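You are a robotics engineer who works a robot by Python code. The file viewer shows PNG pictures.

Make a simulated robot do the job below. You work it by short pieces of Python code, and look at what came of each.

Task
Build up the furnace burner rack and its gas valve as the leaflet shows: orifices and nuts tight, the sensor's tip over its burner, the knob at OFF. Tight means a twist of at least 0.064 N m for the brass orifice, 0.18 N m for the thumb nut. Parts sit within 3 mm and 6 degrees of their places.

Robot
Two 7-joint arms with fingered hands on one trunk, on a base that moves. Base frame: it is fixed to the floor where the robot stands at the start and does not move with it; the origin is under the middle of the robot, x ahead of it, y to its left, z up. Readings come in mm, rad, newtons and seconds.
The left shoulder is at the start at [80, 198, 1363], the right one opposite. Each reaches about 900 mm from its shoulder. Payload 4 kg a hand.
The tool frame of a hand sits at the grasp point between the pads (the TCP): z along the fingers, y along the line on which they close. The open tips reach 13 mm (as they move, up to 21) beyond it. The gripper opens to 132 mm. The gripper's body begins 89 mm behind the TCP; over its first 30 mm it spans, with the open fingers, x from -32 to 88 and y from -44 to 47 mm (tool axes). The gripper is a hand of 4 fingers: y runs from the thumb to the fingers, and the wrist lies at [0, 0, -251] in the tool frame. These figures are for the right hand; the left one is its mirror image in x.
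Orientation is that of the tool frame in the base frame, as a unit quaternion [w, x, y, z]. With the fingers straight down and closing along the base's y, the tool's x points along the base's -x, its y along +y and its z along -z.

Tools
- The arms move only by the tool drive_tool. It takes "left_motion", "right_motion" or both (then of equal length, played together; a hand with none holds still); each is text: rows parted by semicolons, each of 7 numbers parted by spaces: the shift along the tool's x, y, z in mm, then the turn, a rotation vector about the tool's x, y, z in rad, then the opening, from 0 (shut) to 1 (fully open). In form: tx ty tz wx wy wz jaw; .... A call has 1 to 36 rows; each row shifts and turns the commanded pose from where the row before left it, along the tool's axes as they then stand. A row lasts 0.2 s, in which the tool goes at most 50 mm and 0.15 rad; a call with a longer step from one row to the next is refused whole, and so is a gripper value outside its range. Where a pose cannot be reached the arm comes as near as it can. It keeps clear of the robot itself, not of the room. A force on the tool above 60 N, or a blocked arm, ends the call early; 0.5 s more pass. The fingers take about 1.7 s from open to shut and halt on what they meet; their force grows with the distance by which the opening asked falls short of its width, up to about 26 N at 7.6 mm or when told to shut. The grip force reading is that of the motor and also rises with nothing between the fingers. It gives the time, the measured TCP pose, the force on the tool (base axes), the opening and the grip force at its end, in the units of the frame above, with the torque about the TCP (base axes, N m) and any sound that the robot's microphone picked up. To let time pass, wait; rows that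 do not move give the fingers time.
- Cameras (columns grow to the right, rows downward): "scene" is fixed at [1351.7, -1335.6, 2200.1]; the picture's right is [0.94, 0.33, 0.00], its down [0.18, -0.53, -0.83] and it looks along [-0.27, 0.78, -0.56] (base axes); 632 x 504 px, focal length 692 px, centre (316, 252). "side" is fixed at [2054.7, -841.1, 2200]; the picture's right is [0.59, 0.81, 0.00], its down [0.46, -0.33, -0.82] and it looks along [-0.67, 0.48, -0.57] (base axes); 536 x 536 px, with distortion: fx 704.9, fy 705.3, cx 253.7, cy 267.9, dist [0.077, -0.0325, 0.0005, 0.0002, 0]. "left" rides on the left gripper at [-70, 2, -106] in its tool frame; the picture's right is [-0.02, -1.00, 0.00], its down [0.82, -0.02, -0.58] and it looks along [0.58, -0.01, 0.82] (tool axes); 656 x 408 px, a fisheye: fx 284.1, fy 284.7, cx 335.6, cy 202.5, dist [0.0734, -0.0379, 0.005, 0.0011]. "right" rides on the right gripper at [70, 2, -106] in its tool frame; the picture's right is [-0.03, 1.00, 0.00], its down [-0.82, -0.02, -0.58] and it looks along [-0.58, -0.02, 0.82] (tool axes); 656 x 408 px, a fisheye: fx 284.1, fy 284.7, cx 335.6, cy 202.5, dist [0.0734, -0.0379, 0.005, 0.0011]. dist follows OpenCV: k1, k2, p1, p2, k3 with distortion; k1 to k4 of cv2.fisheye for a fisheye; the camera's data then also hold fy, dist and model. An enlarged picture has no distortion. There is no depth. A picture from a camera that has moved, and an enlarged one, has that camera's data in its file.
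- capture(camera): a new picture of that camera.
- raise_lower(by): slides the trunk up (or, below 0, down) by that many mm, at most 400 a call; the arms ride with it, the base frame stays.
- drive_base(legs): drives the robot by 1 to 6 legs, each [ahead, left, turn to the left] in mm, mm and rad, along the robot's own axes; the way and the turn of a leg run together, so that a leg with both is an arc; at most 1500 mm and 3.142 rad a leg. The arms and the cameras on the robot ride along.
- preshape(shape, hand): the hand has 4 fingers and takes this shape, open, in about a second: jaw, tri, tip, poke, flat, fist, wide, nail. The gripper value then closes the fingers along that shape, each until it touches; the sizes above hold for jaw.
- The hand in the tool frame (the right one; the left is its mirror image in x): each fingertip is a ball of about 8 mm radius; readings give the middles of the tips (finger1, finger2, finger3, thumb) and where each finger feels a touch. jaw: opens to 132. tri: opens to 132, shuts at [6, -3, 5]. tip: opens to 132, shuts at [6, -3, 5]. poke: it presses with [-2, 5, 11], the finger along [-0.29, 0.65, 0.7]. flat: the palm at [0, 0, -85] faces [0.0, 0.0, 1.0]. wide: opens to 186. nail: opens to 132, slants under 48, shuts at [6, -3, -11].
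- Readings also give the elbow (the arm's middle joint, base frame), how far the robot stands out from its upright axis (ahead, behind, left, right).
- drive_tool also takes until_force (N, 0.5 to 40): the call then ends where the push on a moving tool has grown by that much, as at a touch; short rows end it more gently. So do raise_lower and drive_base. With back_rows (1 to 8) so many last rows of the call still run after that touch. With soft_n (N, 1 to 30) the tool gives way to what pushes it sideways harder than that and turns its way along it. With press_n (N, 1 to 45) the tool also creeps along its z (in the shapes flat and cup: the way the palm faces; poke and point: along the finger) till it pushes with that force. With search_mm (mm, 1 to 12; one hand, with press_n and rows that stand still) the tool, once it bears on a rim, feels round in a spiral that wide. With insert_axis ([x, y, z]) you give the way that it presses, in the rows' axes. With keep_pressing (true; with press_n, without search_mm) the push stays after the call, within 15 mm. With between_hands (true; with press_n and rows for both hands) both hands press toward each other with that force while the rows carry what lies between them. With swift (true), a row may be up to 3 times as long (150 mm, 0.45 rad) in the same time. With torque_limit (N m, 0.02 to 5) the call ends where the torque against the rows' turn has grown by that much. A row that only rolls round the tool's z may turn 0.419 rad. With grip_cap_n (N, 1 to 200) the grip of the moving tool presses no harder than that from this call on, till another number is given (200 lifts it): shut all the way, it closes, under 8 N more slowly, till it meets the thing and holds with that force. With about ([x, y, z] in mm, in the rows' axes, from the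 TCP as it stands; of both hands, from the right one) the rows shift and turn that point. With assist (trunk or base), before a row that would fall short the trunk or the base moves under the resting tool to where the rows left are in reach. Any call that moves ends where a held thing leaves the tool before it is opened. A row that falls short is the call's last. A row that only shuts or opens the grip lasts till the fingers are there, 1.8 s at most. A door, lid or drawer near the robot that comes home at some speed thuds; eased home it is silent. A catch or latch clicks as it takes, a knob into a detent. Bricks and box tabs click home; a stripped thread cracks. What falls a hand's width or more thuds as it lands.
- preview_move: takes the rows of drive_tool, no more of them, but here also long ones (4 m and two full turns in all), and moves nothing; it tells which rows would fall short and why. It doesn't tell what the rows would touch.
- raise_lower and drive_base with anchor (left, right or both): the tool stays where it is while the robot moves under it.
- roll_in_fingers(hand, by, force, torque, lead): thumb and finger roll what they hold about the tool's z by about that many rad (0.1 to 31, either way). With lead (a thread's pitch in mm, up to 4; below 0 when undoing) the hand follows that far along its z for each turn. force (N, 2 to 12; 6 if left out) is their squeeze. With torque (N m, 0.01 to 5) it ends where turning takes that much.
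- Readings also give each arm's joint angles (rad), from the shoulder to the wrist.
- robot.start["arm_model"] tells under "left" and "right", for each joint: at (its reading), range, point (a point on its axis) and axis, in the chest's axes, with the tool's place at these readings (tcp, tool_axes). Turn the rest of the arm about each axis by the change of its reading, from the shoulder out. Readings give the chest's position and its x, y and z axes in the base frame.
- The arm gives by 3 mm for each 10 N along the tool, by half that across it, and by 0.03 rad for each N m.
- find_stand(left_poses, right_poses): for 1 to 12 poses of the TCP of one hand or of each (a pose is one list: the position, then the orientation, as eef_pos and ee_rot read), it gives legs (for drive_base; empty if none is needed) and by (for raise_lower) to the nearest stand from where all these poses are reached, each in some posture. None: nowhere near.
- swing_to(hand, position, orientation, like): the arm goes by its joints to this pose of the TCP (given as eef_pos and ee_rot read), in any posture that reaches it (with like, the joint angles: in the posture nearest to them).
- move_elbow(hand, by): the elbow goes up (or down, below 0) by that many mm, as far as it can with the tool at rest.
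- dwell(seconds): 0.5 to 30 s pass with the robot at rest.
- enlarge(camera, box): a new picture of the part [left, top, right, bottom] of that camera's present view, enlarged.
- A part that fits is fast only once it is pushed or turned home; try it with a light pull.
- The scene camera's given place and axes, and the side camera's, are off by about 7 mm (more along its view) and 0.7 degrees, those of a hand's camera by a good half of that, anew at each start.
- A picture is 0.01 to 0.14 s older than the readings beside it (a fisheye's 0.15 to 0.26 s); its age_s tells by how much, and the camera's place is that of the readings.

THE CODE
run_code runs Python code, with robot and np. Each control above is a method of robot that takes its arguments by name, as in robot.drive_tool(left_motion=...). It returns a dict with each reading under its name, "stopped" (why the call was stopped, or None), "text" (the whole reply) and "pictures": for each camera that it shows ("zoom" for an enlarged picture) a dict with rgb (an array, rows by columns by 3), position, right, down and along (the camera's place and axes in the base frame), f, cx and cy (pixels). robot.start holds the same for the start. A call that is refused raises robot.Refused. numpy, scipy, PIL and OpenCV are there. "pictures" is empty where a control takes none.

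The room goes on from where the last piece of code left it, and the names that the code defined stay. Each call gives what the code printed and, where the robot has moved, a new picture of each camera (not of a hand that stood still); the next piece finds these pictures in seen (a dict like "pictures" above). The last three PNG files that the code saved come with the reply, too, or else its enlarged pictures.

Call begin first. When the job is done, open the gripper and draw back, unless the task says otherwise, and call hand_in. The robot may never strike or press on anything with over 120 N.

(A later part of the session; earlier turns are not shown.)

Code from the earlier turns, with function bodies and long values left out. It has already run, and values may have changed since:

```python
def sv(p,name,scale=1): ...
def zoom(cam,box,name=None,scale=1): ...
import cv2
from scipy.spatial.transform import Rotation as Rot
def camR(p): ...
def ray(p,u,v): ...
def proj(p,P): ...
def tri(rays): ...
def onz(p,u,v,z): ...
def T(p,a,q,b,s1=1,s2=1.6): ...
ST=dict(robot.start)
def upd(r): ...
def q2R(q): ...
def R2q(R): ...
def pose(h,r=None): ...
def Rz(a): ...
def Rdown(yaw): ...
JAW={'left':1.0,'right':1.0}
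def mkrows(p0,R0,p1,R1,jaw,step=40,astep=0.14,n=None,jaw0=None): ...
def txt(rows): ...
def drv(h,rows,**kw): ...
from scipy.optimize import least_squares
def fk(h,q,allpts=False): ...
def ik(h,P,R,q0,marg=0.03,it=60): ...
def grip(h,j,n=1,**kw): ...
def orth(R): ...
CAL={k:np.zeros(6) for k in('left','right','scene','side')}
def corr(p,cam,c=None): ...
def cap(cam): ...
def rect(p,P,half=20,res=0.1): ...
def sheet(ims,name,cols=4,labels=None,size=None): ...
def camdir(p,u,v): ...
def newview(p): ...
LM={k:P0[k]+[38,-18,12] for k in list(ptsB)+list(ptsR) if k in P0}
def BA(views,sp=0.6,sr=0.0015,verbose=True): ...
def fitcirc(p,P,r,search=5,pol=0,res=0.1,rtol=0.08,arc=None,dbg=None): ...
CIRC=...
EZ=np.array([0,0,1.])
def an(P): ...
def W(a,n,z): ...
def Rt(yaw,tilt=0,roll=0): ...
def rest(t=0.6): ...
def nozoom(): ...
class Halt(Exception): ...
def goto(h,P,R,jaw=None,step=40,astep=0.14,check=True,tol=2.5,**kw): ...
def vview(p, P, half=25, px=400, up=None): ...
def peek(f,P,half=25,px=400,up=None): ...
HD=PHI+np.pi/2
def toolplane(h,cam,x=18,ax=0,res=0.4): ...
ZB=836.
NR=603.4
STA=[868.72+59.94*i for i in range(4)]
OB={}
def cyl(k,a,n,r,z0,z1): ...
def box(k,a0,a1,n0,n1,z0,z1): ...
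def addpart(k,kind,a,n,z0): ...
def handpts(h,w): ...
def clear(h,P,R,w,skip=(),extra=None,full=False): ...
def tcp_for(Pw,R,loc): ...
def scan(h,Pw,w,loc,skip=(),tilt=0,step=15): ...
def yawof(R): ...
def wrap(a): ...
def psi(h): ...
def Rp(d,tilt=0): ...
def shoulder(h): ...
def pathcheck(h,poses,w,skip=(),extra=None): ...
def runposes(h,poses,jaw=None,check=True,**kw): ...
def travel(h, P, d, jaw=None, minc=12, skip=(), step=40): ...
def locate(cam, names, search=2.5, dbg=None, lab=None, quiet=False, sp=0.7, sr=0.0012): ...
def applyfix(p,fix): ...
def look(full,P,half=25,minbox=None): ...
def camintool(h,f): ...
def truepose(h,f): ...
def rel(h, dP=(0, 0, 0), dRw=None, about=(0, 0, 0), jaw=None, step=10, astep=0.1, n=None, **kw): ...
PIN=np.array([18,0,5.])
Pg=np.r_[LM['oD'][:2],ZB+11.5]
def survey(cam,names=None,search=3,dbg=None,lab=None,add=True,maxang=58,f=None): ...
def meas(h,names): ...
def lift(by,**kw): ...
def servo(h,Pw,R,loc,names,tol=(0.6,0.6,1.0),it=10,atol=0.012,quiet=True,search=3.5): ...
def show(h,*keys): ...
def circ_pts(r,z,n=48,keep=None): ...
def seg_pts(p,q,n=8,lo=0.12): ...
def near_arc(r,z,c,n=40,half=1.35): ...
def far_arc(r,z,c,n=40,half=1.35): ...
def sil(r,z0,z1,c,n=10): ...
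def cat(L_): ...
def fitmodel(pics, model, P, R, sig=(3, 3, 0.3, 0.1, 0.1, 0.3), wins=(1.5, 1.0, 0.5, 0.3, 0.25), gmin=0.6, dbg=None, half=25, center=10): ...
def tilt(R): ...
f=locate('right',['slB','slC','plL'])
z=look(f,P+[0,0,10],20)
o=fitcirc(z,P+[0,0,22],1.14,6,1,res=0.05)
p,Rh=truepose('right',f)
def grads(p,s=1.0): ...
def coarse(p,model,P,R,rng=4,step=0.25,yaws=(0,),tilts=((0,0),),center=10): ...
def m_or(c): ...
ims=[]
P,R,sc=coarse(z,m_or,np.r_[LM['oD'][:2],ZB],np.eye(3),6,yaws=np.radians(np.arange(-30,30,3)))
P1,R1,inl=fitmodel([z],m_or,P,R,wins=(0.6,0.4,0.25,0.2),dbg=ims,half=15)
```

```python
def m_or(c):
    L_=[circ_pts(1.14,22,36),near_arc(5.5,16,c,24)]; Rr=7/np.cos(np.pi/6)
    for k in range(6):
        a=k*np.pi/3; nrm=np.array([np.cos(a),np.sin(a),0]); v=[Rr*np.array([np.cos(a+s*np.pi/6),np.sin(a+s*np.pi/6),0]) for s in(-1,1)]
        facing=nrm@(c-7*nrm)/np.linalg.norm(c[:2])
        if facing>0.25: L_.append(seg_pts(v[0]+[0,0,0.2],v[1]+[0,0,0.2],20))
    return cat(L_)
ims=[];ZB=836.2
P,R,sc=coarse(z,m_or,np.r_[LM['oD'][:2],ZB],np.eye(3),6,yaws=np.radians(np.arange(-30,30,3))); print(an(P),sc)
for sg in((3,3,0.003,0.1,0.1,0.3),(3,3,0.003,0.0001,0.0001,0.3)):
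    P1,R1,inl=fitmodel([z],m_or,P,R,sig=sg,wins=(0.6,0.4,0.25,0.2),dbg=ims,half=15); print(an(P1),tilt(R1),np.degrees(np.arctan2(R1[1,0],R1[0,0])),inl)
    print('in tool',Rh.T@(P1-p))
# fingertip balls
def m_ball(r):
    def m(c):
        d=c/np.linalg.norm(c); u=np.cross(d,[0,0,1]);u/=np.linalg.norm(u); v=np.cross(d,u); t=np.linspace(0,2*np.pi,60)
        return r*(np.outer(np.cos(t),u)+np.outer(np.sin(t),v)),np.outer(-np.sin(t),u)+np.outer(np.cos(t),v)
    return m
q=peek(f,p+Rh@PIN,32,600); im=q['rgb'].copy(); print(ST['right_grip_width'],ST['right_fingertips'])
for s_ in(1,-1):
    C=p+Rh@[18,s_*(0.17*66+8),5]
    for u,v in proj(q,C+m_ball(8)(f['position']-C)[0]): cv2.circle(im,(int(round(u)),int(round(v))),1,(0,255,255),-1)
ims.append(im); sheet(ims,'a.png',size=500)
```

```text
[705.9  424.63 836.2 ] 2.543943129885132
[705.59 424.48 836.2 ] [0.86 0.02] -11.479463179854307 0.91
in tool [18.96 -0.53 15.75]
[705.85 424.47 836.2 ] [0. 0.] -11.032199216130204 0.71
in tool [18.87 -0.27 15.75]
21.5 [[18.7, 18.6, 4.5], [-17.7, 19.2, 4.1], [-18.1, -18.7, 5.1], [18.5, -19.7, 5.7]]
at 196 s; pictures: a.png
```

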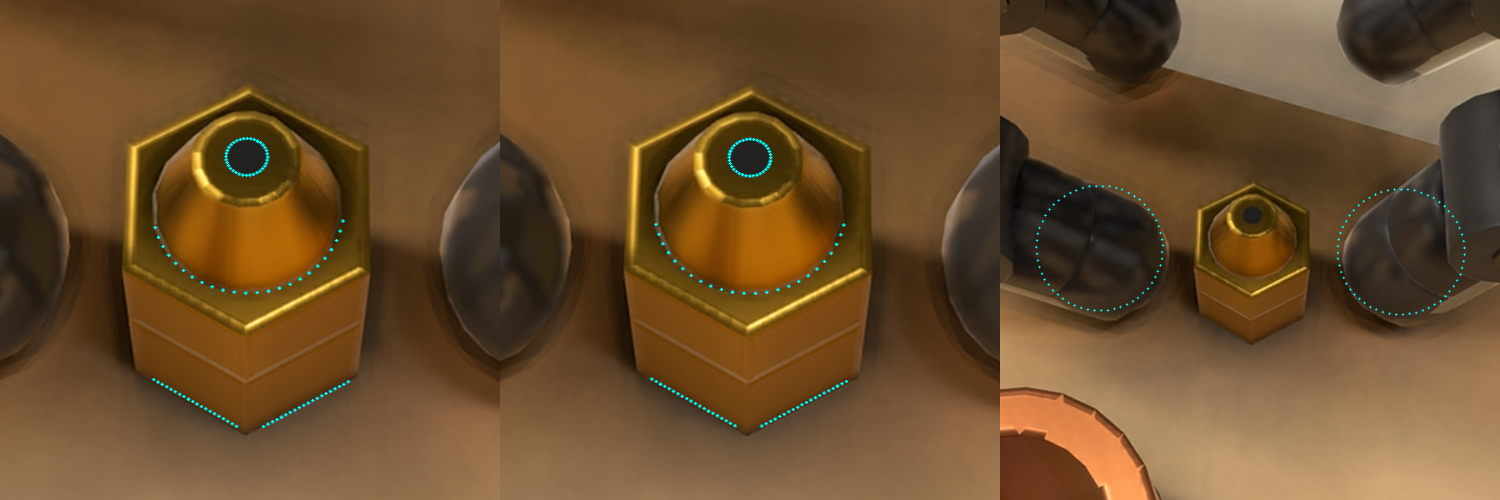

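```python
PIN=np.array([18,-0.6,5.]); PIN2=np.array([-18,-0.6,5.])
grip('right',0,grip_cap_n=7); rest(1.0); show('right')
grip('right',0,grip_cap_n=12); rest(0.6); show('right','fingertips')
def partfit(f,model,P,R,half=15,rng=2.5,dbg=None,sig=(3,3,0.003,0.1,0.1,0.3),center=10,yaws=(0,),tilts=((0,0),),wins=(0.6,0.4,0.25,0.2)):
    z=look(f,P+R[:,2]*center,half+rng+3)
    P,R,sc=coarse(z,model,P,R,rng,yaws=yaws,tilts=tilts,center=center)
    return fitmodel([z],model,P,R,sig=sig,wins=wins,dbg=dbg,half=half,center=center)
TILTS=[(a,b) for a in(-.08,-.04,0,.04,.08) for b in(-.08,-.04,0,.04,.08)]
ims=[]
f=locate('right',['slB','slC','plL']); p,Rh=truepose('right',f)
P2,R2,inl=partfit(f,m_or,P1,R1,dbg=ims,tilts=TILTS); print(an(P2),tilt(R2),inl,'tool',Rh.T@(P2-p))
GP={'right':(Rh.T@(P2-p),Rh.T@R2)}
rel('right',[0,0,50],step=8); rest(); show('right')
f=locate('right',['slB','slC','plL','oB']); p,Rh=truepose('right',f)
P2,R2,inl=partfit(f,m_or,p+Rh@GP['right'][0],Rh@GP['right'][1],dbg=ims,tilts=TILTS); print(an(P2),tilt(R2),inl,'tool',Rh.T@(P2-p))
sheet(ims,'a.png')
```

```text
force [0.0, 0.0, -0.2] | ft_torque [-0.03, -0.02, -0.01] | grip_width 5.3 | gripper_force 7.0 | tcp [711.89 405.69 850.6 ] psi -162.0
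   > right_mean force: [0.04, 0.01, -0.09]
   > right_touch: [[17.9, 8.1, 5.0], -, -, [18.0, -6.4, 6.3]]
   force [0.4, 0.2, -0.2] | ft_torque [-0.01, 0.02, 0.02] | grip_width 5.3 | gripper_force 12.0 | fingertips [[17.6, 12.3, 5.4], [-17.7, 3.9, 4.5], [-18.1, -5.9, 4.1], [18.3, -11.3, 4.9]] | tcp [711.89 405.69 850.6 ] psi -162.0
   > right_mean force: [-0.14, 0.31, 0.0]
   > right_touch: [[17.3, 8.2, 5.1], -, -, [17.5, -6.0, 4.1]]
  locate right [ 0.23 -0.27 -0.27  0.14  0.09  0.42] {'slB': 0.11, 'slC': 0.09, 'plL': 0.05}
[706.7  424.54 836.2 ] [ 0.66 -0.41] 0.9 tool [19.86  0.69 13.94]
   force [-0.1, -0.2, -0.3] | ft_torque [0.01, -0.02, 0.02] | grip_width 5.3 | gripper_force 11.8 | tcp [712.41 406.2  901.  ] psi -162.0
   > right_mean force: [0.17, -0.12, 0.0]
   > right_touch: [[18.3, 7.9, 4.2], -, -, [17.9, -6.0, 5.1]]
  locate right [ 1.5   0.95 -0.43  0.19 -0.95  0.2 ] {'slB': 0.14, 'slC': 0.16, 'plL': 0.02, 'oB': 0.03}
[707.39 424.22 886.44] [0.54 0.45] 0.9 tool [17.55 -0.54 13.96]
at 202 s; pictures: scene, right, side, a.png
```

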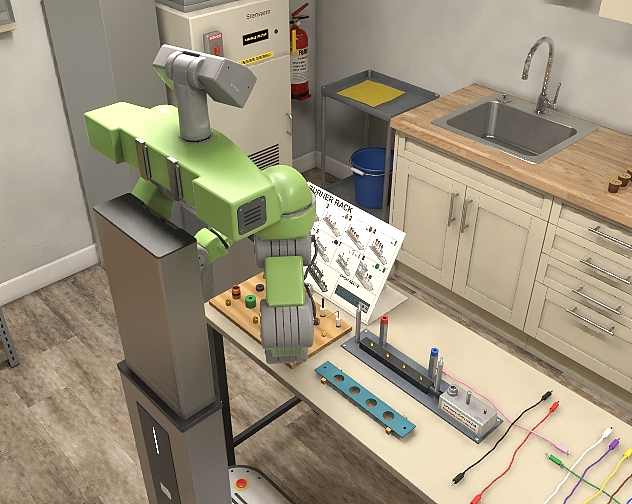

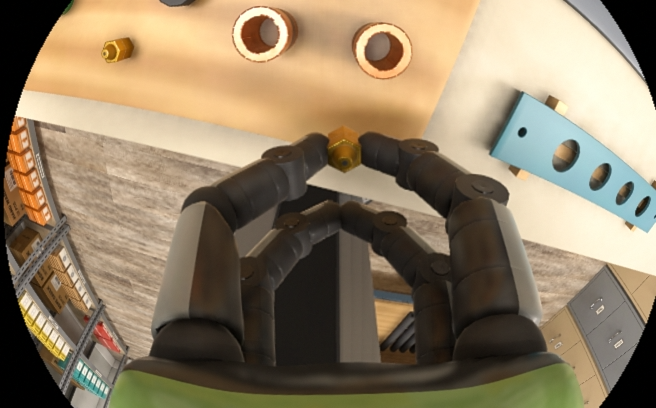

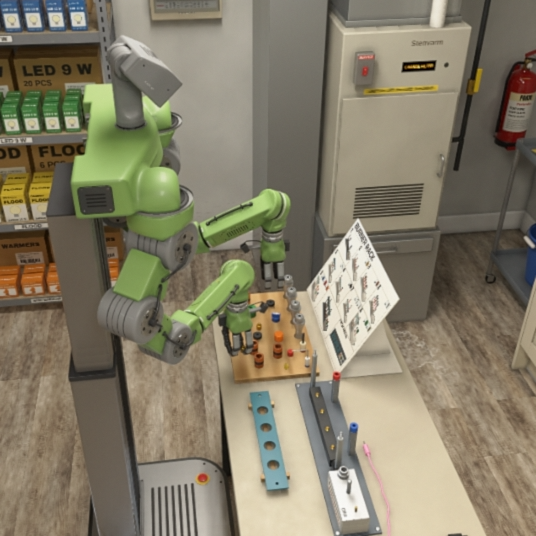

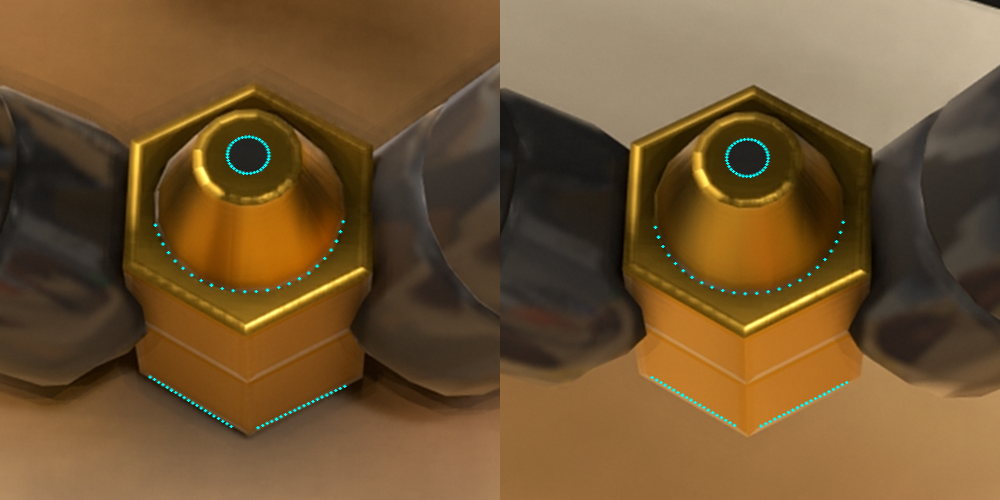

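```python
MS={'left':[],'right':[]}
def sample(h,f=None):
    f=f or cap(h); p,R=pose(h); s=(R.T@(f['t0']-p),R.T@f['R0'])
    if not MS[h] or np.linalg.norm(s[0]-MS[h][-1][0])>0.05: MS[h].append(s)
MT={'right':np.array([70,2,-106.]),'left':np.array([-70,2,-106.])}; MR={}
def mount(h):
    MR[h]=orth(sum(s[1] for s in MS[h])); 
def truepose(h,f):
    dt,dR,_=f['fix']; R=dR@f['R0']@MR[h].T; pc=f['position']
    cin=MT[h]+MR[h]@CAL[h][:3]
    return pc-R@cin,R
sample('right');sample('left');mount('right');mount('left')
NM=['oB','plL','slB','slC']
p0,R0,f=meas('right',NM)
for d in [(1,0,0),(1,0,0),(-1,0,0),(-1,0,0),(0,1,0),(0,1,0),(0,-1,0),(0,-1,0),(0,0,-1),(0,0,-1),(0,0,1),(0,0,1),(0.4,0,0),(0.4,0,0),(0,0,5),(0,0,-5)]:
    drv('right',[list(d)+[0,0,0,JAW['right']]]); p,R,f=meas('right',NM); sample('right',f)
    print(d,'moved',R0.T@(p-p0),'rot',Rot.from_matrix(R0.T@R).as_rotvec()*1000,'fix',f['fix'][0],f['n'],'cam in tool',MS['right'][-1][0]); p0,R0=p,R
print(np.mean([s[0] for s in MS['right']],0),np.std([s[0] for s in MS['right']],0)); nozoom()
```

```text
(1, 0, 0) moved [ 0.67 -0.15  0.5 ] rot [-1.22  2.21  0.09] fix [ 1.02  0.41 -0.13] 4 cam in tool [  70.71   -0.64 -107.04]
(1, 0, 0) moved [ 0.85  0.08 -0.68] rot [ 1.   -1.85 -0.19] fix [ 0.79  0.81 -0.19] 4 cam in tool [  70.36    0.24 -107.64]
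(-1, 0, 0) moved [-0.68 -0.43  0.49] rot [-0.34  0.86  0.48] fix [0.81 2.12 0.19] 4 cam in tool [  68.87    0.43 -107.33]
(-1, 0, 0) moved [ 0.01  0.01 -0.01] rot [0.04 0.03 0.01] fix [0.83 2.12 0.2 ] 4 cam in tool [  68.87    0.43 -107.33]
(0, 1, 0) moved [-1.01  1.05 -0.6 ] rot [ 0.47 -0.63  0.06] fix [1.53 1.5  0.36] 4 cam in tool [  67.58   -1.56 -106.8 ]
(0, 1, 0) moved [-0.31  1.32  0.84] rot [1.8  0.23 0.11] fix [-0.05 -0.23 -1.07] 4 cam in tool [  70.46    1.85 -107.95]
(0, -1, 0) moved [ 0.35 -1.11 -0.66] rot [-1.27 -0.8  -0.39] fix [ 0.99  1.25 -0.16] 4 cam in tool [  69.6     0.49 -107.13]
(0, -1, 0) moved [ 0.2  -0.76  0.49] rot [ 0.54  0.66 -0.15] fix [0.61 0.81 0.59] 4 cam in tool [  69.33    1.77 -106.94]
(0, 0, -1) moved [-0.6  -0.55 -0.61] rot [-1.13 -0.28  0.19] fix [0.66 0.78 0.3 ] 4 cam in tool [  69.92    1.65 -107.54]
(0, 0, -1) moved [-0.02  0.11 -1.95] rot [ 0.27 -0.52 -0.02] fix [ 0.41  0.   -0.49] 4 cam in tool [  71.08    0.81 -107.85]
(0, 0, 1) moved [-0.15  0.57  1.5 ] rot [0.83 1.11 0.2 ] fix [1.4  1.3  0.29] 4 cam in tool [  68.68    0.47 -106.52]
(0, 0, 1) moved [ 0.23 -0.61  0.8 ] rot [-1.14 -0.29 -0.29] fix [ 2.21  1.2  -0.32] 4 cam in tool [  69.15   -0.75 -107.42]
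(0.4, 0, 0) moved [ 0.02  0.   -0.04] rot [-0.08  0.01  0.1 ] fix [ 2.22  1.11 -0.28] 4 cam in tool [  69.25   -0.77 -107.42]
(0.4, 0, 0) moved [ 0.66  0.43 -0.3 ] rot [-0.02 -0.45 -0.07] fix [ 1.67  0.33 -0.52] 4 cam in tool [  70.25   -0.35 -107.73]
(0, 0, 5) moved [0.35 0.56 4.79] rot [0.96 1.   0.27] fix [0.45 0.21 0.16] 4 cam in tool [  69.9    -0.07 -106.63]
(0, 0, -5) moved [-0.02 -0.03 -4.37] rot [-0.67  0.03 -0.47] fix [ 1.04 -0.16  0.43] 4 cam in tool [  70.07    0.92 -105.32]
[  69.66    0.31 -107.21] [0.84 0.94 0.66]
at 220 s; pictures: scene, side, n.png
```

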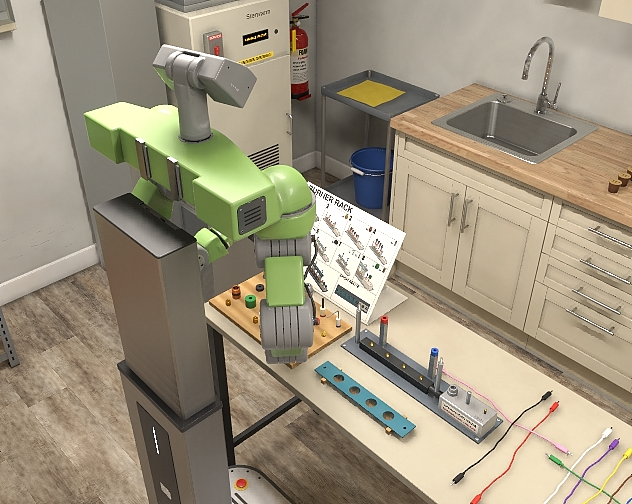

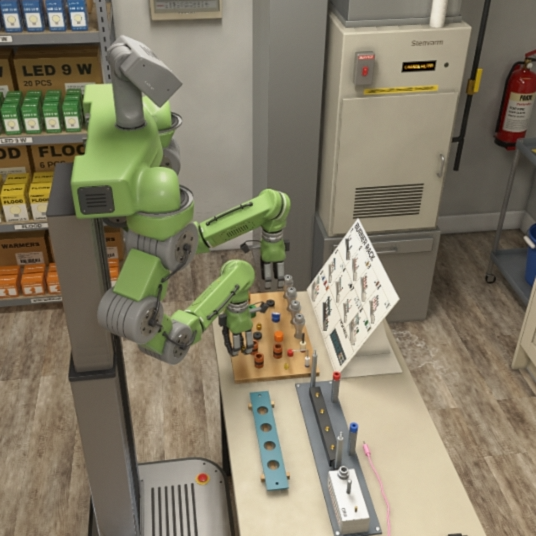

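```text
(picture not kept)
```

```python
mount('right')
def truepose(h,f):
    R=camR(f)@Rot.from_rotvec(CAL[h][3:]).as_matrix().T@MR[h].T
    return f['position']-R@(MT[h]+MR[h]@CAL[h][:3]),R
p,Rh=truepose('right',z); print('part before grip, in tool',Rh.T@(P1-p),'tcp',an(p),'tilt',tilt(-Rh))
g0=Rh.T@(P1-p); ims=[]
q=vview(z,p+Rh@PIN,20,500); im=q['rgb'].copy()
for s_ in(1,-1):
    C=p+Rh@[18,s_*(0.17*66+8),5]
    for u,v in proj(q,C+m_ball(8)(z['position']-C)[0]): cv2.circle(im,(int(round(u)),int(round(v))),1,(0,255,255),-1)
ims.append(im)
p,Rh=truepose('right',f)
P2,R2,inl=partfit(f,m_or,p+Rh@g0,Rh@GP['right'][1],dbg=ims,tilts=TILTS); print(an(P2),tilt(R2),inl,'tool',Rh.T@(P2-p))
GP['right']=(Rh.T@(P2-p),Rh.T@R2); sheet(ims,'a.png'); OB.pop('oD'); CIRC.pop('oD')
def up(h,z,step=30):
    p,R=pose(h); return rel(h,[0,0,z-p[2]],step=step)
up('right',1000)
def base_to(a,n,hd=0.0):
    x,y,th=ST['robot x, y, heading']; d=W(a,n,0)[:2]-[x,y]; c,s=np.cos(th),np.sin(th)
    r=upd(robot.drive_base(legs=[[float(c*d[0]+s*d[1]),float(-s*d[0]+c*d[1]),float(wrap(HD+hd-th))]]))
    x,y,th=ST['robot x, y, heading']; print('  base',an([x,y,0]),'%.3f'%(th-HD),r['stopped'])
    if r['stopped']: raise Halt(r['stopped'])
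travel('right',W(820,500,1010),170)
base_to(850,140); print(ST['right_joint angles'],an(ST['right_eef_pos']),an(ST['left_eef_pos']))
```

```text
part before grip, in tool [18.47  0.25 16.64] tcp [711.36 407.01 853.02] tilt [0.11 0.63]
[708.15 424.98 885.62] [-0.8  -0.66] 0.94 tool [18.22  1.38 16.64]
  base [850.09 142.73   0.  ] 0.001 None
[-0.405, -0.92, 1.52, 1.321, 2.182, 2.47, -1.943] [ 933.16  491.75 1009.5 ] [ 660.05  522.36 1006.6 ]
at 224 s; pictures: scene, right, left, side, a.png
```

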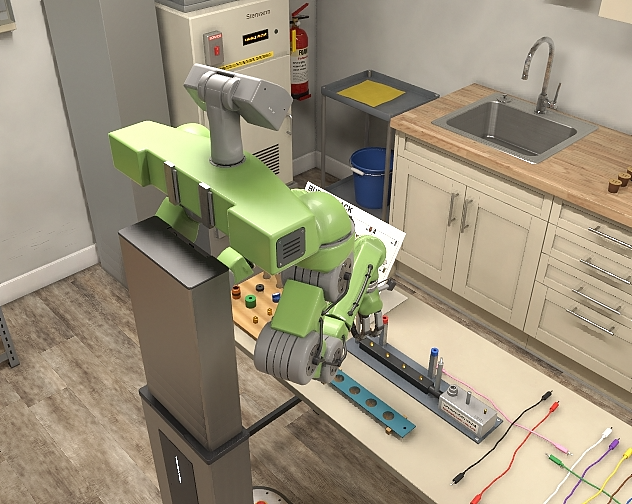

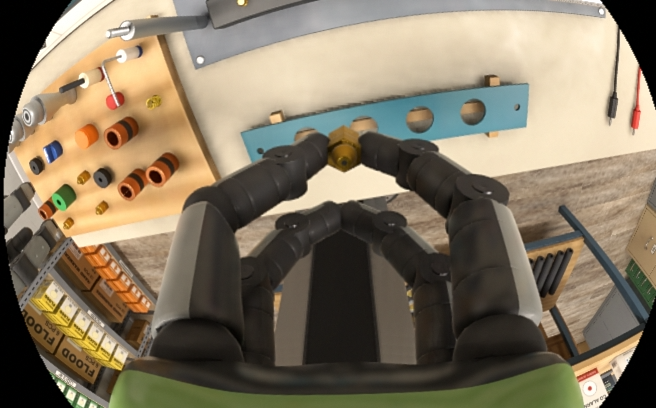

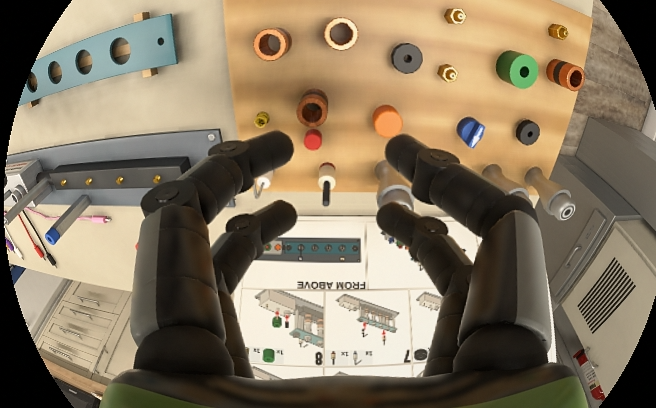

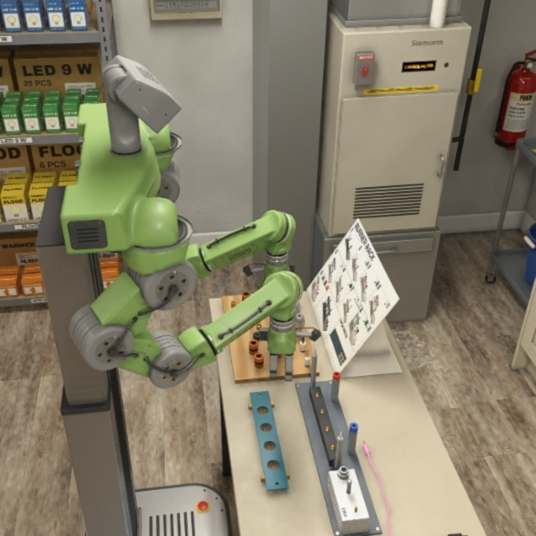

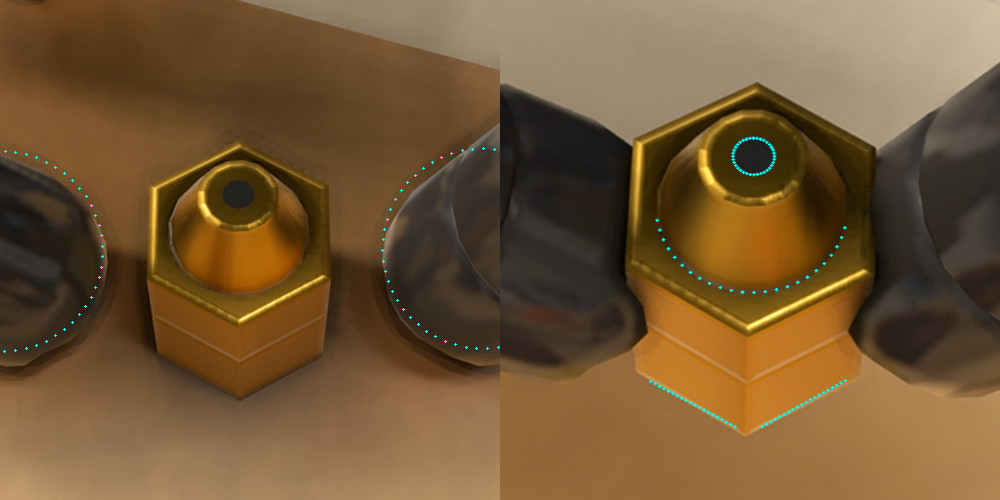

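```python
PIN=np.array([18.3,-0.2,5.]); PIN2=np.array([-17.7,-0.2,5.])
def heldfit(h,f,model,dbg=None,**kw):
    p,Rh=truepose(h,f); P2,R2,inl=partfit(f,model,p+Rh@GP[h][0],Rh@GP[h][1],dbg=dbg,**kw)
    print('  held: at',an(P2),'tilt',tilt(R2),'inl %.2f'%inl,'tool',Rh.T@(P2-p))
    if inl>0.6: GP[h]=(Rh.T@(P2-p),Rh.T@R2)
    return P2,R2,inl
def upright(h,d):
    # hand attitude at heading d that makes the held part's axis vertical
    R=Rp(d); ax=R@GP[h][1][:,2]; c=np.cross(ax,EZ); return Rot.from_rotvec(c).as_matrix()@R
STUD=[W(a,NR,859.1) for a in STA]
S=STUD[2]; g=GP['right'][0]
travel('right',tcp_for(S+[0,0,130],Rp(180),g),180)
travel('right',tcp_for(S+[0,0,30],Rp(180),g),180,minc=8)
rest(); ims=[];lab=[]
NM=['st1','st2','st4','plL','plR','redS','blueS']
f=locate('right',NM+['st3'],search=4,dbg=ims,lab=lab); print(lab)
ims=[]; heldfit('right',f,m_or,ims,tilts=TILTS)
R=upright('right',180)
f=servo('right',S+[0,0,4],R,GP['right'][0],NM,tol=(0.35,0.35,1.0),atol=0.01)
heldfit('right',f,m_or,ims)
fd=cap('side');fs=cap('scene'); ims+=[peek(fd,S,30,500)['rgb']]
sheet(ims,'a.png'); print(ST['right_joint angles'])
```

```text
travel err [-2.94  0.81  0.96]
  locate right [ 0.9   0.43  0.4  -0.39 -0.4  -0.58] {'st1': 0.04, 'st2': 0.08, 'st4': 0.03, 'redS': 0.03, 'blueS': 0.03, 'st3': 0.03}
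['st1 + 2.97 1.00 0.03 4.9', 'st2 + 2.98 1.00 0.02 6.3', 'st4 + 2.96 1.00 0.02 5.6', 'plL X 4.39 0.22 0.12 0.4', 'plR X 4.31 0.50 0.18 0.5', 'redS + 5.48 1.00 0.03 5.1', 'blueS + 4.03 1.00 0.03 4.9', 'st3 + 2.92 0.99 0.03 4.0']
  held: at [988.57 603.33 890.69] tilt [-1.03 -0.99] inl 1.00 tool [18.21  1.24 16.64]
  servo e(tool) [-0.11 -0.05 27.63] ang [-17.17  18.11  -2.58] n 5 
  servo e(tool) [0.55 0.51 2.57] ang [-1.45  7.41 -3.05] n 4 
  servo e(tool) [0.51 0.3  1.69] ang [ 0.03 -5.26 -3.01] n 4 
  servo e(tool) [-0.56 -0.06  0.11] ang [-5.45 -0.84  6.3 ] n 4 
  servo e(tool) [ 0.25 -0.15 -0.57] ang [ 2.54  6.27 -2.67] n 4 OK
  held: at [988.68 603.51 862.54] tilt [-0.19 -0.83] inl 0.99 tool [18.57  1.17 16.64]
[-0.152, -0.45, 1.129, 0.949, 2.485, 2.004, -2.084]
at 234 s; pictures: scene, right, side, a.png
```

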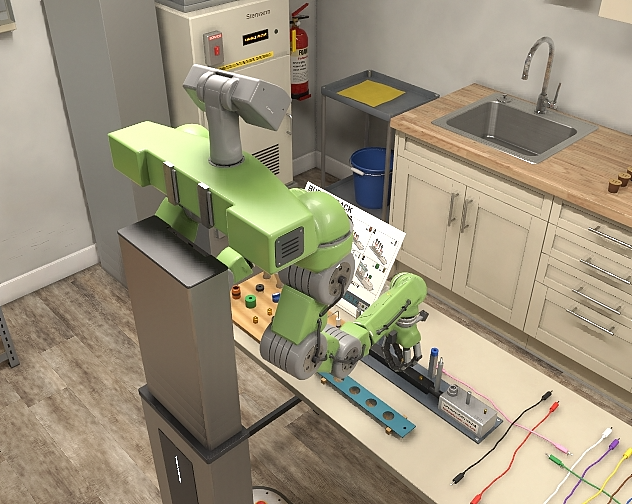

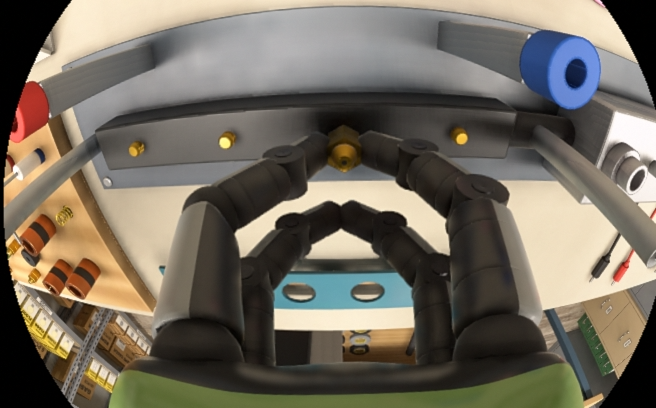

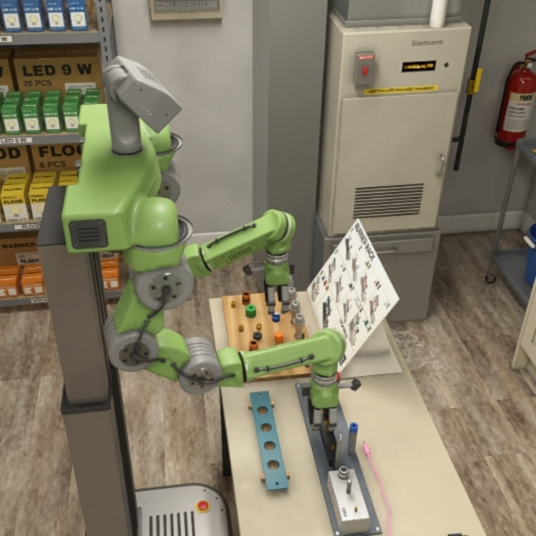

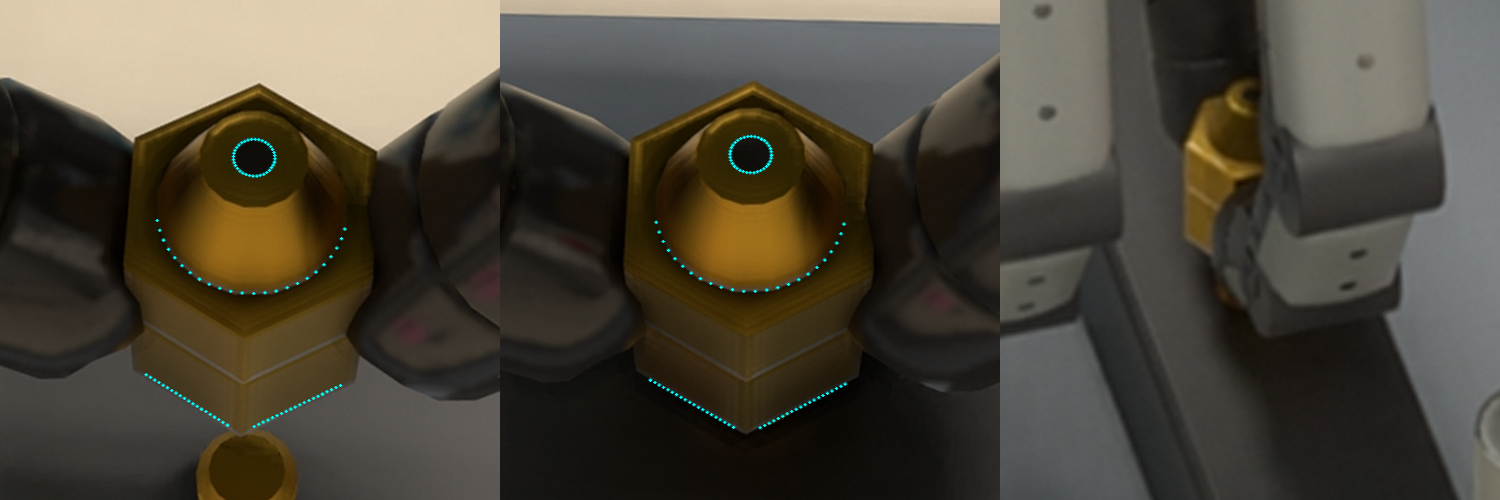

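```python
def wrench(h,n=1,loc=None):
    Fs=[];Ts=[]
    for i in range(n):
        rest(0.5); Fs.append(ST[h+'_mean force']); Ts.append(ST[h+'_ft_torque'])
    F=np.mean(Fs,0);Tq=np.mean(Ts,0)
    if loc is not None: Tq=Tq-np.cross(pose(h)[1]@np.array(loc)/1000,F)
    return F,Tq
r=rel('right',[0,0,-9],step=0.8,until_force=2.5); show('right')
F,Tq=wrench('right',2,PIN); print('F',an(F),'T',an(Tq))
f=locate('right',NM); ims=[]; heldfit('right',f,m_or,ims)
fd=cap('side');fs=cap('scene'); ims+=[peek(fd,S,30,500)['rgb'],peek(fs,S,30,500)['rgb']]
sheet(ims,'a.png')
```

```text
force [0.7, 0.8, 0.9] | ft_torque [0.01, -0.03, 0.02] | grip_width 5.0 | gripper_force 11.8 | tcp [988.69 586.49 869.8 ] psi -179.9
   > right_touch: [[17.7, 8.4, 4.9], -, -, [17.5, -5.8, 4.6]]
   > right joints allow a turn about the tool's z of: [5.236, -1.047]
F [-0.04  0.87  0.54] T [ 0.02 -0.01 -0.02]
  locate right [ 0.48 -0.75  0.59 -0.44 -0.85 -0.2 ] {'st1': 0.08, 'st2': 0.07, 'st4': 0.01, 'blueS': 0.04}
  held: at [988.62 603.14 854.85] tilt [ 0.02 -1.15] inl 1.00 tool [18.68  1.14 16.64]
at 237 s; pictures: scene, right, side, a.png
```

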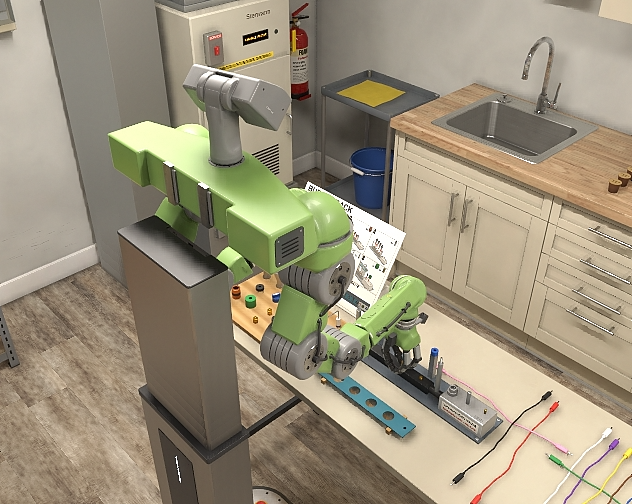

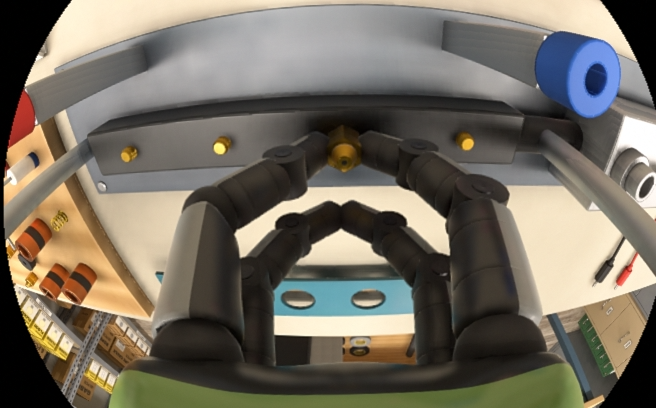

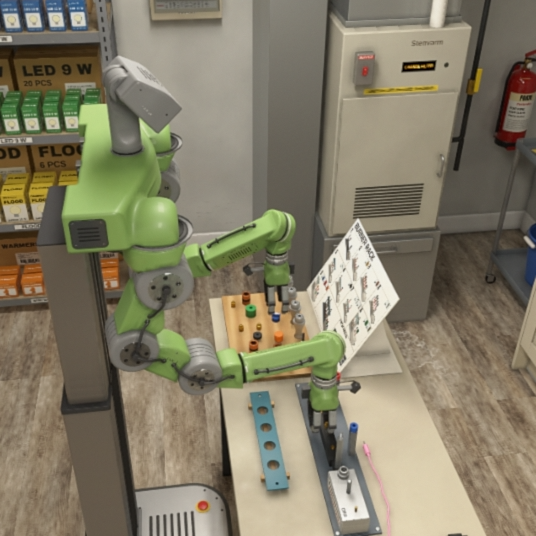

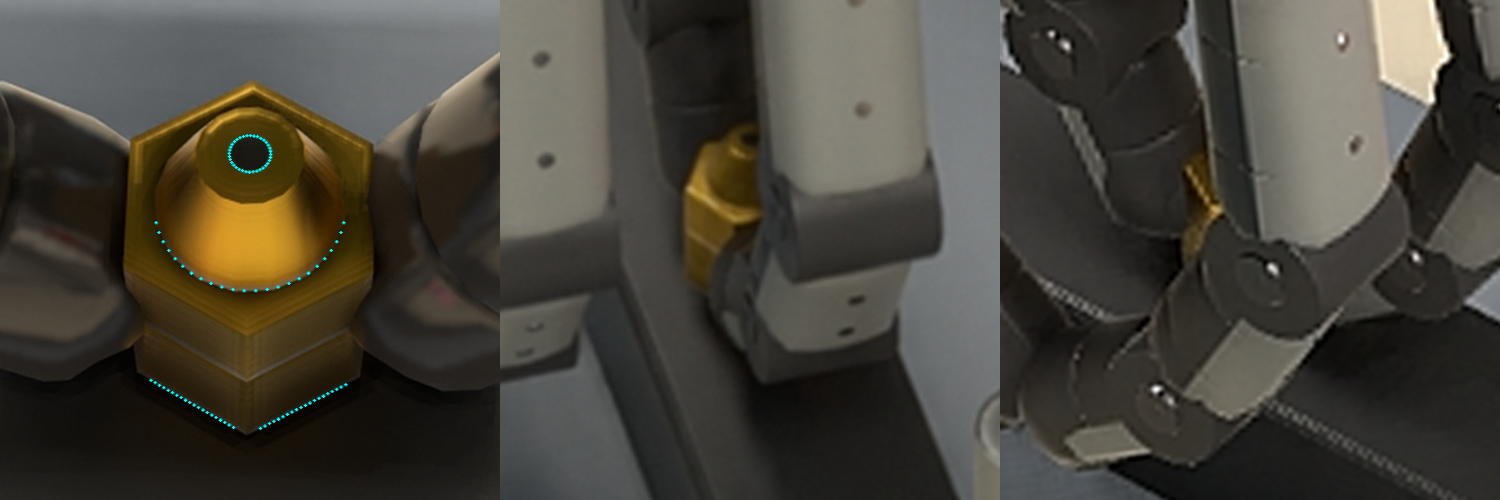

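```python
r=drv('right',[[0,0,0,0,0,0,0]]*6,press_n=3); show('right')
f=locate('right',NM); ims=[]; heldfit('right',f,m_or,ims)
AB=[18.3,0.8,10]
r=drv('right',[[0,0,0,0,0,0.1,0]]*6,press_n=3,about=AB,torque_limit=0.08); show('right')
F,Tq=wrench('right',2,PIN); print('F',an(F),'T',an(Tq))
f=locate('right',NM); heldfit('right',f,m_or,ims); p,Rh=truepose('right',f); print('axis point',an(p+Rh@AB))
sheet(ims,'a.png')
```

```text
force [0.2, -0.6, 2.8] | ft_torque [0.06, -0.02, 0.0] | grip_width 5.0 | gripper_force 12.2 | tcp [988.29 586.38 869.4 ] psi -179.9
   > right_mean force: [0.69, 0.34, 2.58]
   > right_touch: [[18.2, 8.5, 4.7], -, -, [18.1, -6.5, 4.9]]
   > right joints allow a turn about the tool's z of: [5.236, -1.047]
  locate right [ 0.54 -0.88  0.81 -0.38 -0.98 -0.43] {'st1': 0.08, 'st2': 0.07, 'st4': 0.01, 'blueS': 0.04}
  held: at [988.62 603.04 854.62] tilt [ 0.06 -1.18] inl 1.00 tool [18.65  1.4  16.63]
   force [-1.0, 1.0, 3.0] | ft_torque [0.05, -0.06, 0.03] | grip_width 5.5 | gripper_force 12.1 | tcp [977.96 589.36 869.6 ] psi 146.0
   > right_touch: [[18.1, 7.7, 5.2], -, -, [17.8, -6.0, 5.4]]
   > right joints allow a turn about the tool's z of: [4.538, -1.571]
F [-0.74  1.15  2.34] T [0.01 0.02 0.03]
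  locate right [ 1.11 -0.03  0.79 -0.56 -0.22 -0.47] {'st4': 0.04, 'plR': 0.06}
  held: at [988.06 602.95 854.  ] tilt [ 0.34 -1.06] inl 0.98 tool [18.33  0.8  16.64]
axis point [988.09 602.99 860.64]
at 241 s; pictures: scene, right, side, a.png
```

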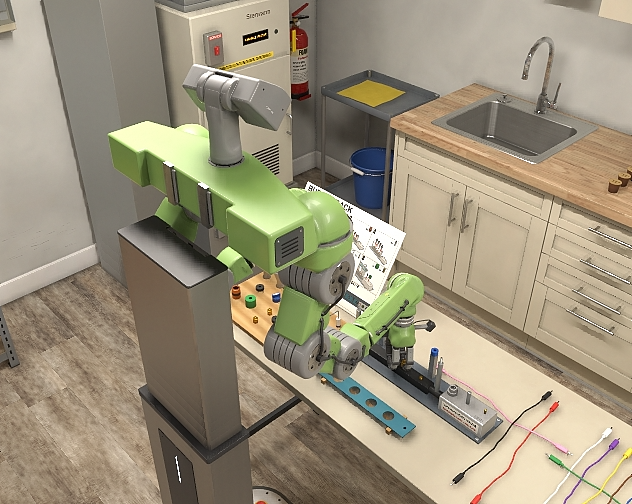

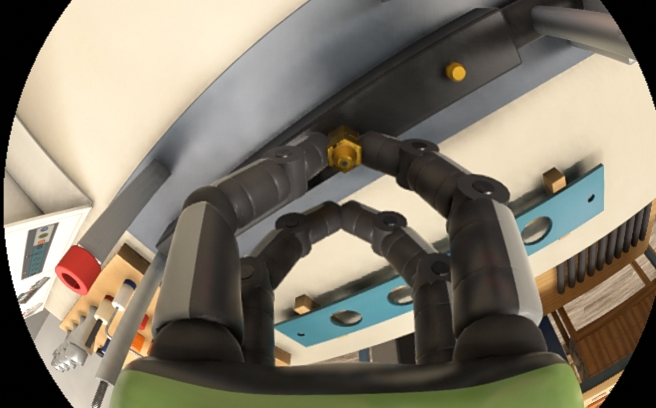

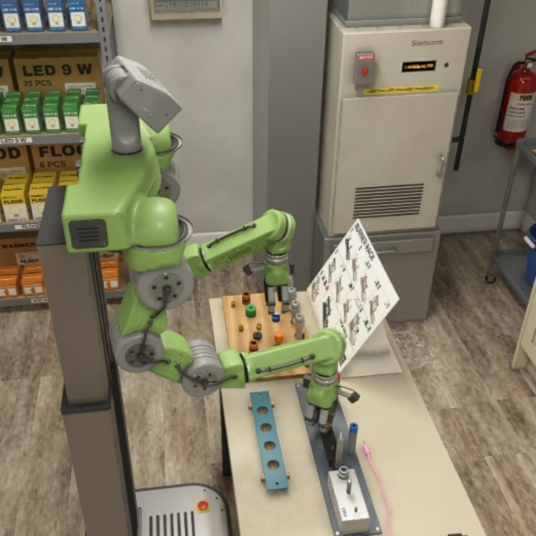

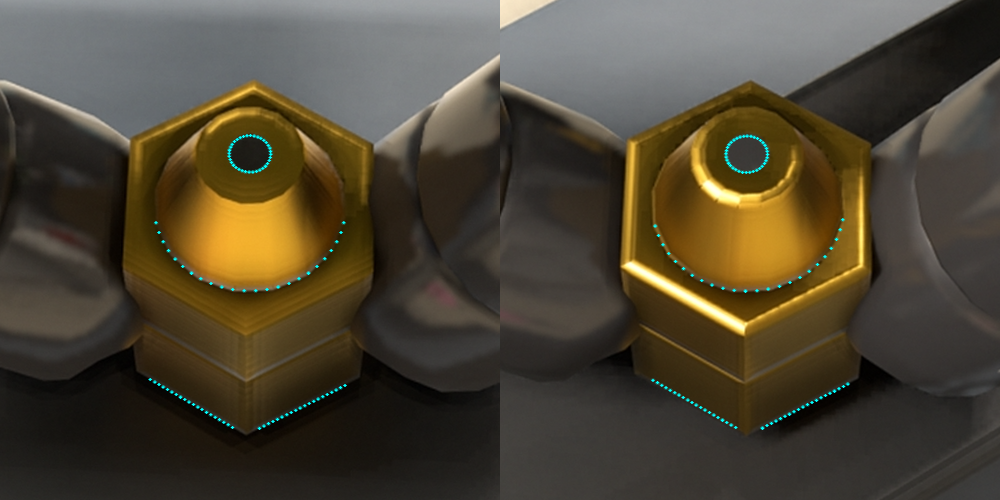

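```python
r=drv('right',[[0,0,0,0,0,0.1,0]]*9,press_n=3,about=AB,torque_limit=0.08); show('right')
F,Tq=wrench('right',2,PIN); print('F',an(F),'T',an(Tq))
ims=[];f=locate('right',NM); heldfit('right',f,m_or,ims); p,Rh=truepose('right',f); print('axis point',an(p+Rh@AB))
r=drv('right',[[0,0,0,0,0,0.1,0]]*9,press_n=3,about=AB,torque_limit=0.08); show('right')
F,Tq=wrench('right',2,PIN); print('F',an(F),'T',an(Tq))
f=locate('right',NM); heldfit('right',f,m_or,ims); p,Rh=truepose('right',f); print('axis point',an(p+Rh@AB))
fd=cap('side');fs=cap('scene'); ims+=[peek(fd,S,20,500)['rgb'],peek(fs,S,20,500)['rgb']]
sheet(ims,'a.png',2)
```

```text
force [1.6, 2.4, 2.0] | ft_torque [-0.02, -0.07, 0.04] | grip_width 5.6 | gripper_force 11.7 | tcp [971.09 603.04 869.8 ] psi 94.3
   > right_touch: [[17.8, 8.4, 4.9], -, -, [18.1, -6.6, 4.9]]
   > right joints allow a turn about the tool's z of: [3.665, -2.443]
F [0.54 2.9  1.75] T [0.01 0.01 0.01]
  locate right [ 0.05 -0.36  0.44 -0.16 -0.07  0.31] {'st1': 0.07, 'st2': 0.08, 'st4': 0.03, 'blueS': 0.04}
  held: at [988.13 603.38 854.08] tilt [-1.36 -0.22] inl 0.98 tool [18.49  0.8  16.63]
axis point [988.   603.38 860.72]
   force [1.3, 2.2, 4.1] | ft_torque [-0.07, -0.08, 0.05] | grip_width 5.7 | gripper_force 12.5 | tcp [977.15 617.93 867.9 ] psi 42.5
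   > right_touch: [[18.2, 8.4, 3.6], -, -, [17.9, -6.1, 4.5]]
   > right joints allow a turn about the tool's z of: [2.793, -3.316]
F [1.01 3.12 2.62] T [0.02 0.01 0.  ]
  locate right [ 0.03 -1.09 -0.31  0.26  0.92 -0.21] {'st2': 0.05, 'st4': 0.05, 'blueS': 0.1}
  held: at [987.87 603.72 853.72] tilt [-0.19  1.14] inl 0.99 tool [17.82  0.93 16.64]
axis point [988.33 603.49 860.36]
at 248 s; pictures: scene, right, side, a.png
```

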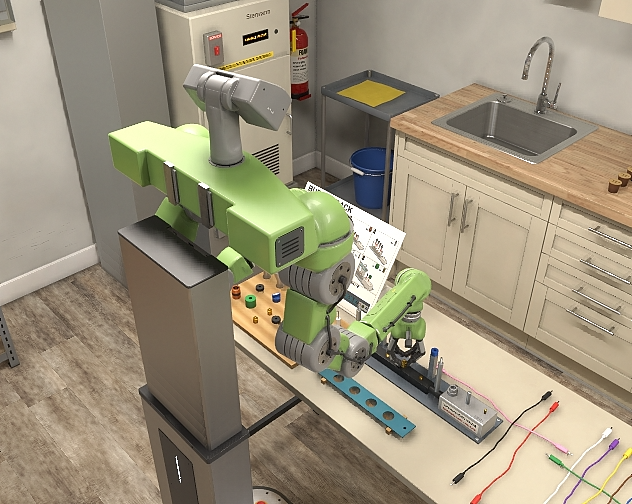

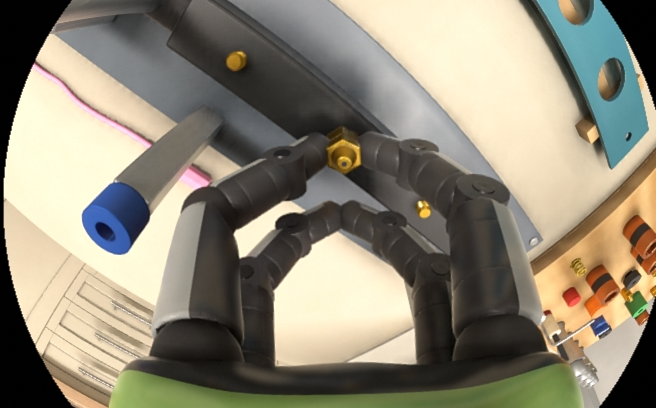

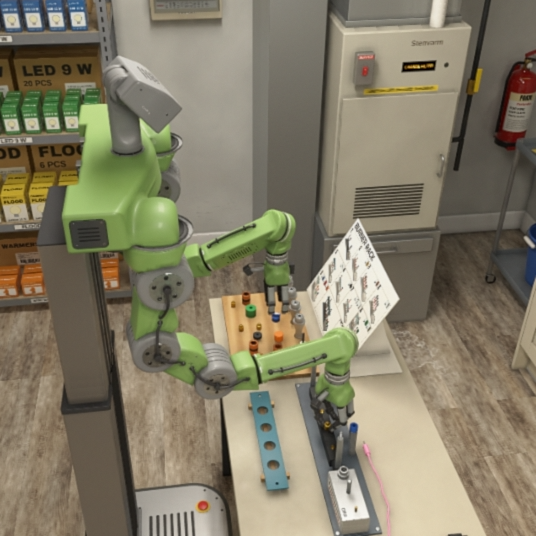

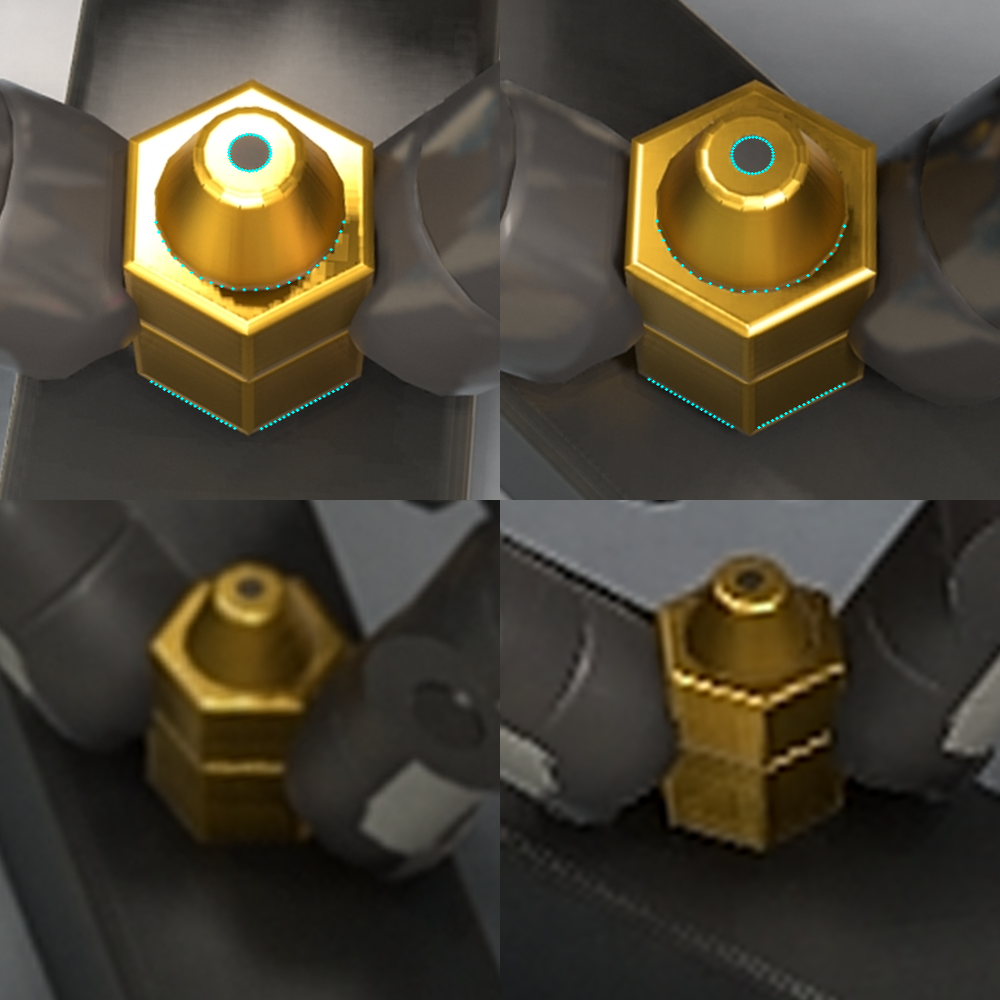

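```python
AB=[18.6,1.1,10]
def ontoaxis(p,C,S):
    o=p['position']; d=C-o; t=((S-o)[:2]@d[:2])/(d[:2]@d[:2]); X=o+t*d; return X[2],float(np.cross(d[:2],(S-o)[:2])/np.linalg.norm(d[:2]))
def dotz(f,S,z0,r=1.14,search=2.5,dbg=None,pol=0):
    P=np.r_[S[:2],z0]; z=look(f,P,8); 
    if z is None: return None
    o=fitcirc(z,P,r,search,pol,res=0.05,rtol=0.04,dbg=dbg)
    if o is None: return None
    h,lat=ontoaxis(f,o['C'],S); return round(h,2),round(lat,2),round(o['frac'],2),round(o['rms'],2),round(float(o['sc']),1)
grip('right',0.16); rest(); ims=[]
f=locate('right',NM); print('hand',dotz(f,S,875.7,dbg=ims),'side',dotz(cap('side'),S,875.7,dbg=ims,pol=1),'scene',dotz(cap('scene'),S,875.7,dbg=ims,pol=1))
r=drv('right',[[0,0,0,0,0,-np.radians(120)/15,0.16]]*15,about=AB); rest(); show('right')
f=locate('right',NM); print('hand',dotz(f,S,875.7,dbg=ims),'side',dotz(cap('side'),S,875.7,dbg=ims,pol=1))
p,Rh=truepose('right',f); print('pin',an(p+Rh@PIN),'stud in tool',Rh.T@(S-p))
ims.append(peek(f,S,22,500)['rgb']); sheet(ims,'a.png',3,size=350)
```

```text
locate right [-0.88  0.1  -0.14  0.36  0.76 -0.62] {'st2': 0.04, 'st4': 0.04, 'blueS': 0.04}
hand (np.float64(877.83), 0.06, np.float64(1.0), np.float64(0.01), 3.1) side (np.float64(877.81), 0.09, np.float64(1.0), np.float64(0.03), 2.1) scene (np.float64(878.0), 0.06, np.float64(0.92), np.float64(0.03), 2.1)
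   force [-0.3, 0.6, 0.2] | ft_torque [0.0, 0.0, 0.04] | grip_width 22.0 | gripper_force 0.1 | tcp [983.27 586.58 868.8 ] psi 162.7
   > right_mean force: [0.06, -0.35, 0.04]
  locate right [ 1.43 -0.32  0.15 -0.23 -0.44 -0.53] {'st1': 0.02, 'st4': 0.06, 'plR': 0.08, 'redS': 0.05}
hand (np.float64(877.88), 0.04, np.float64(1.0), np.float64(0.01), 2.9) side (np.float64(877.88), -1.95, np.float64(0.81), np.float64(0.05), 1.4)
pin [986.9  602.25 864.38] stud in tool [19.97  1.13 10.25]
at 254 s; pictures: scene, right, side, a.png
```

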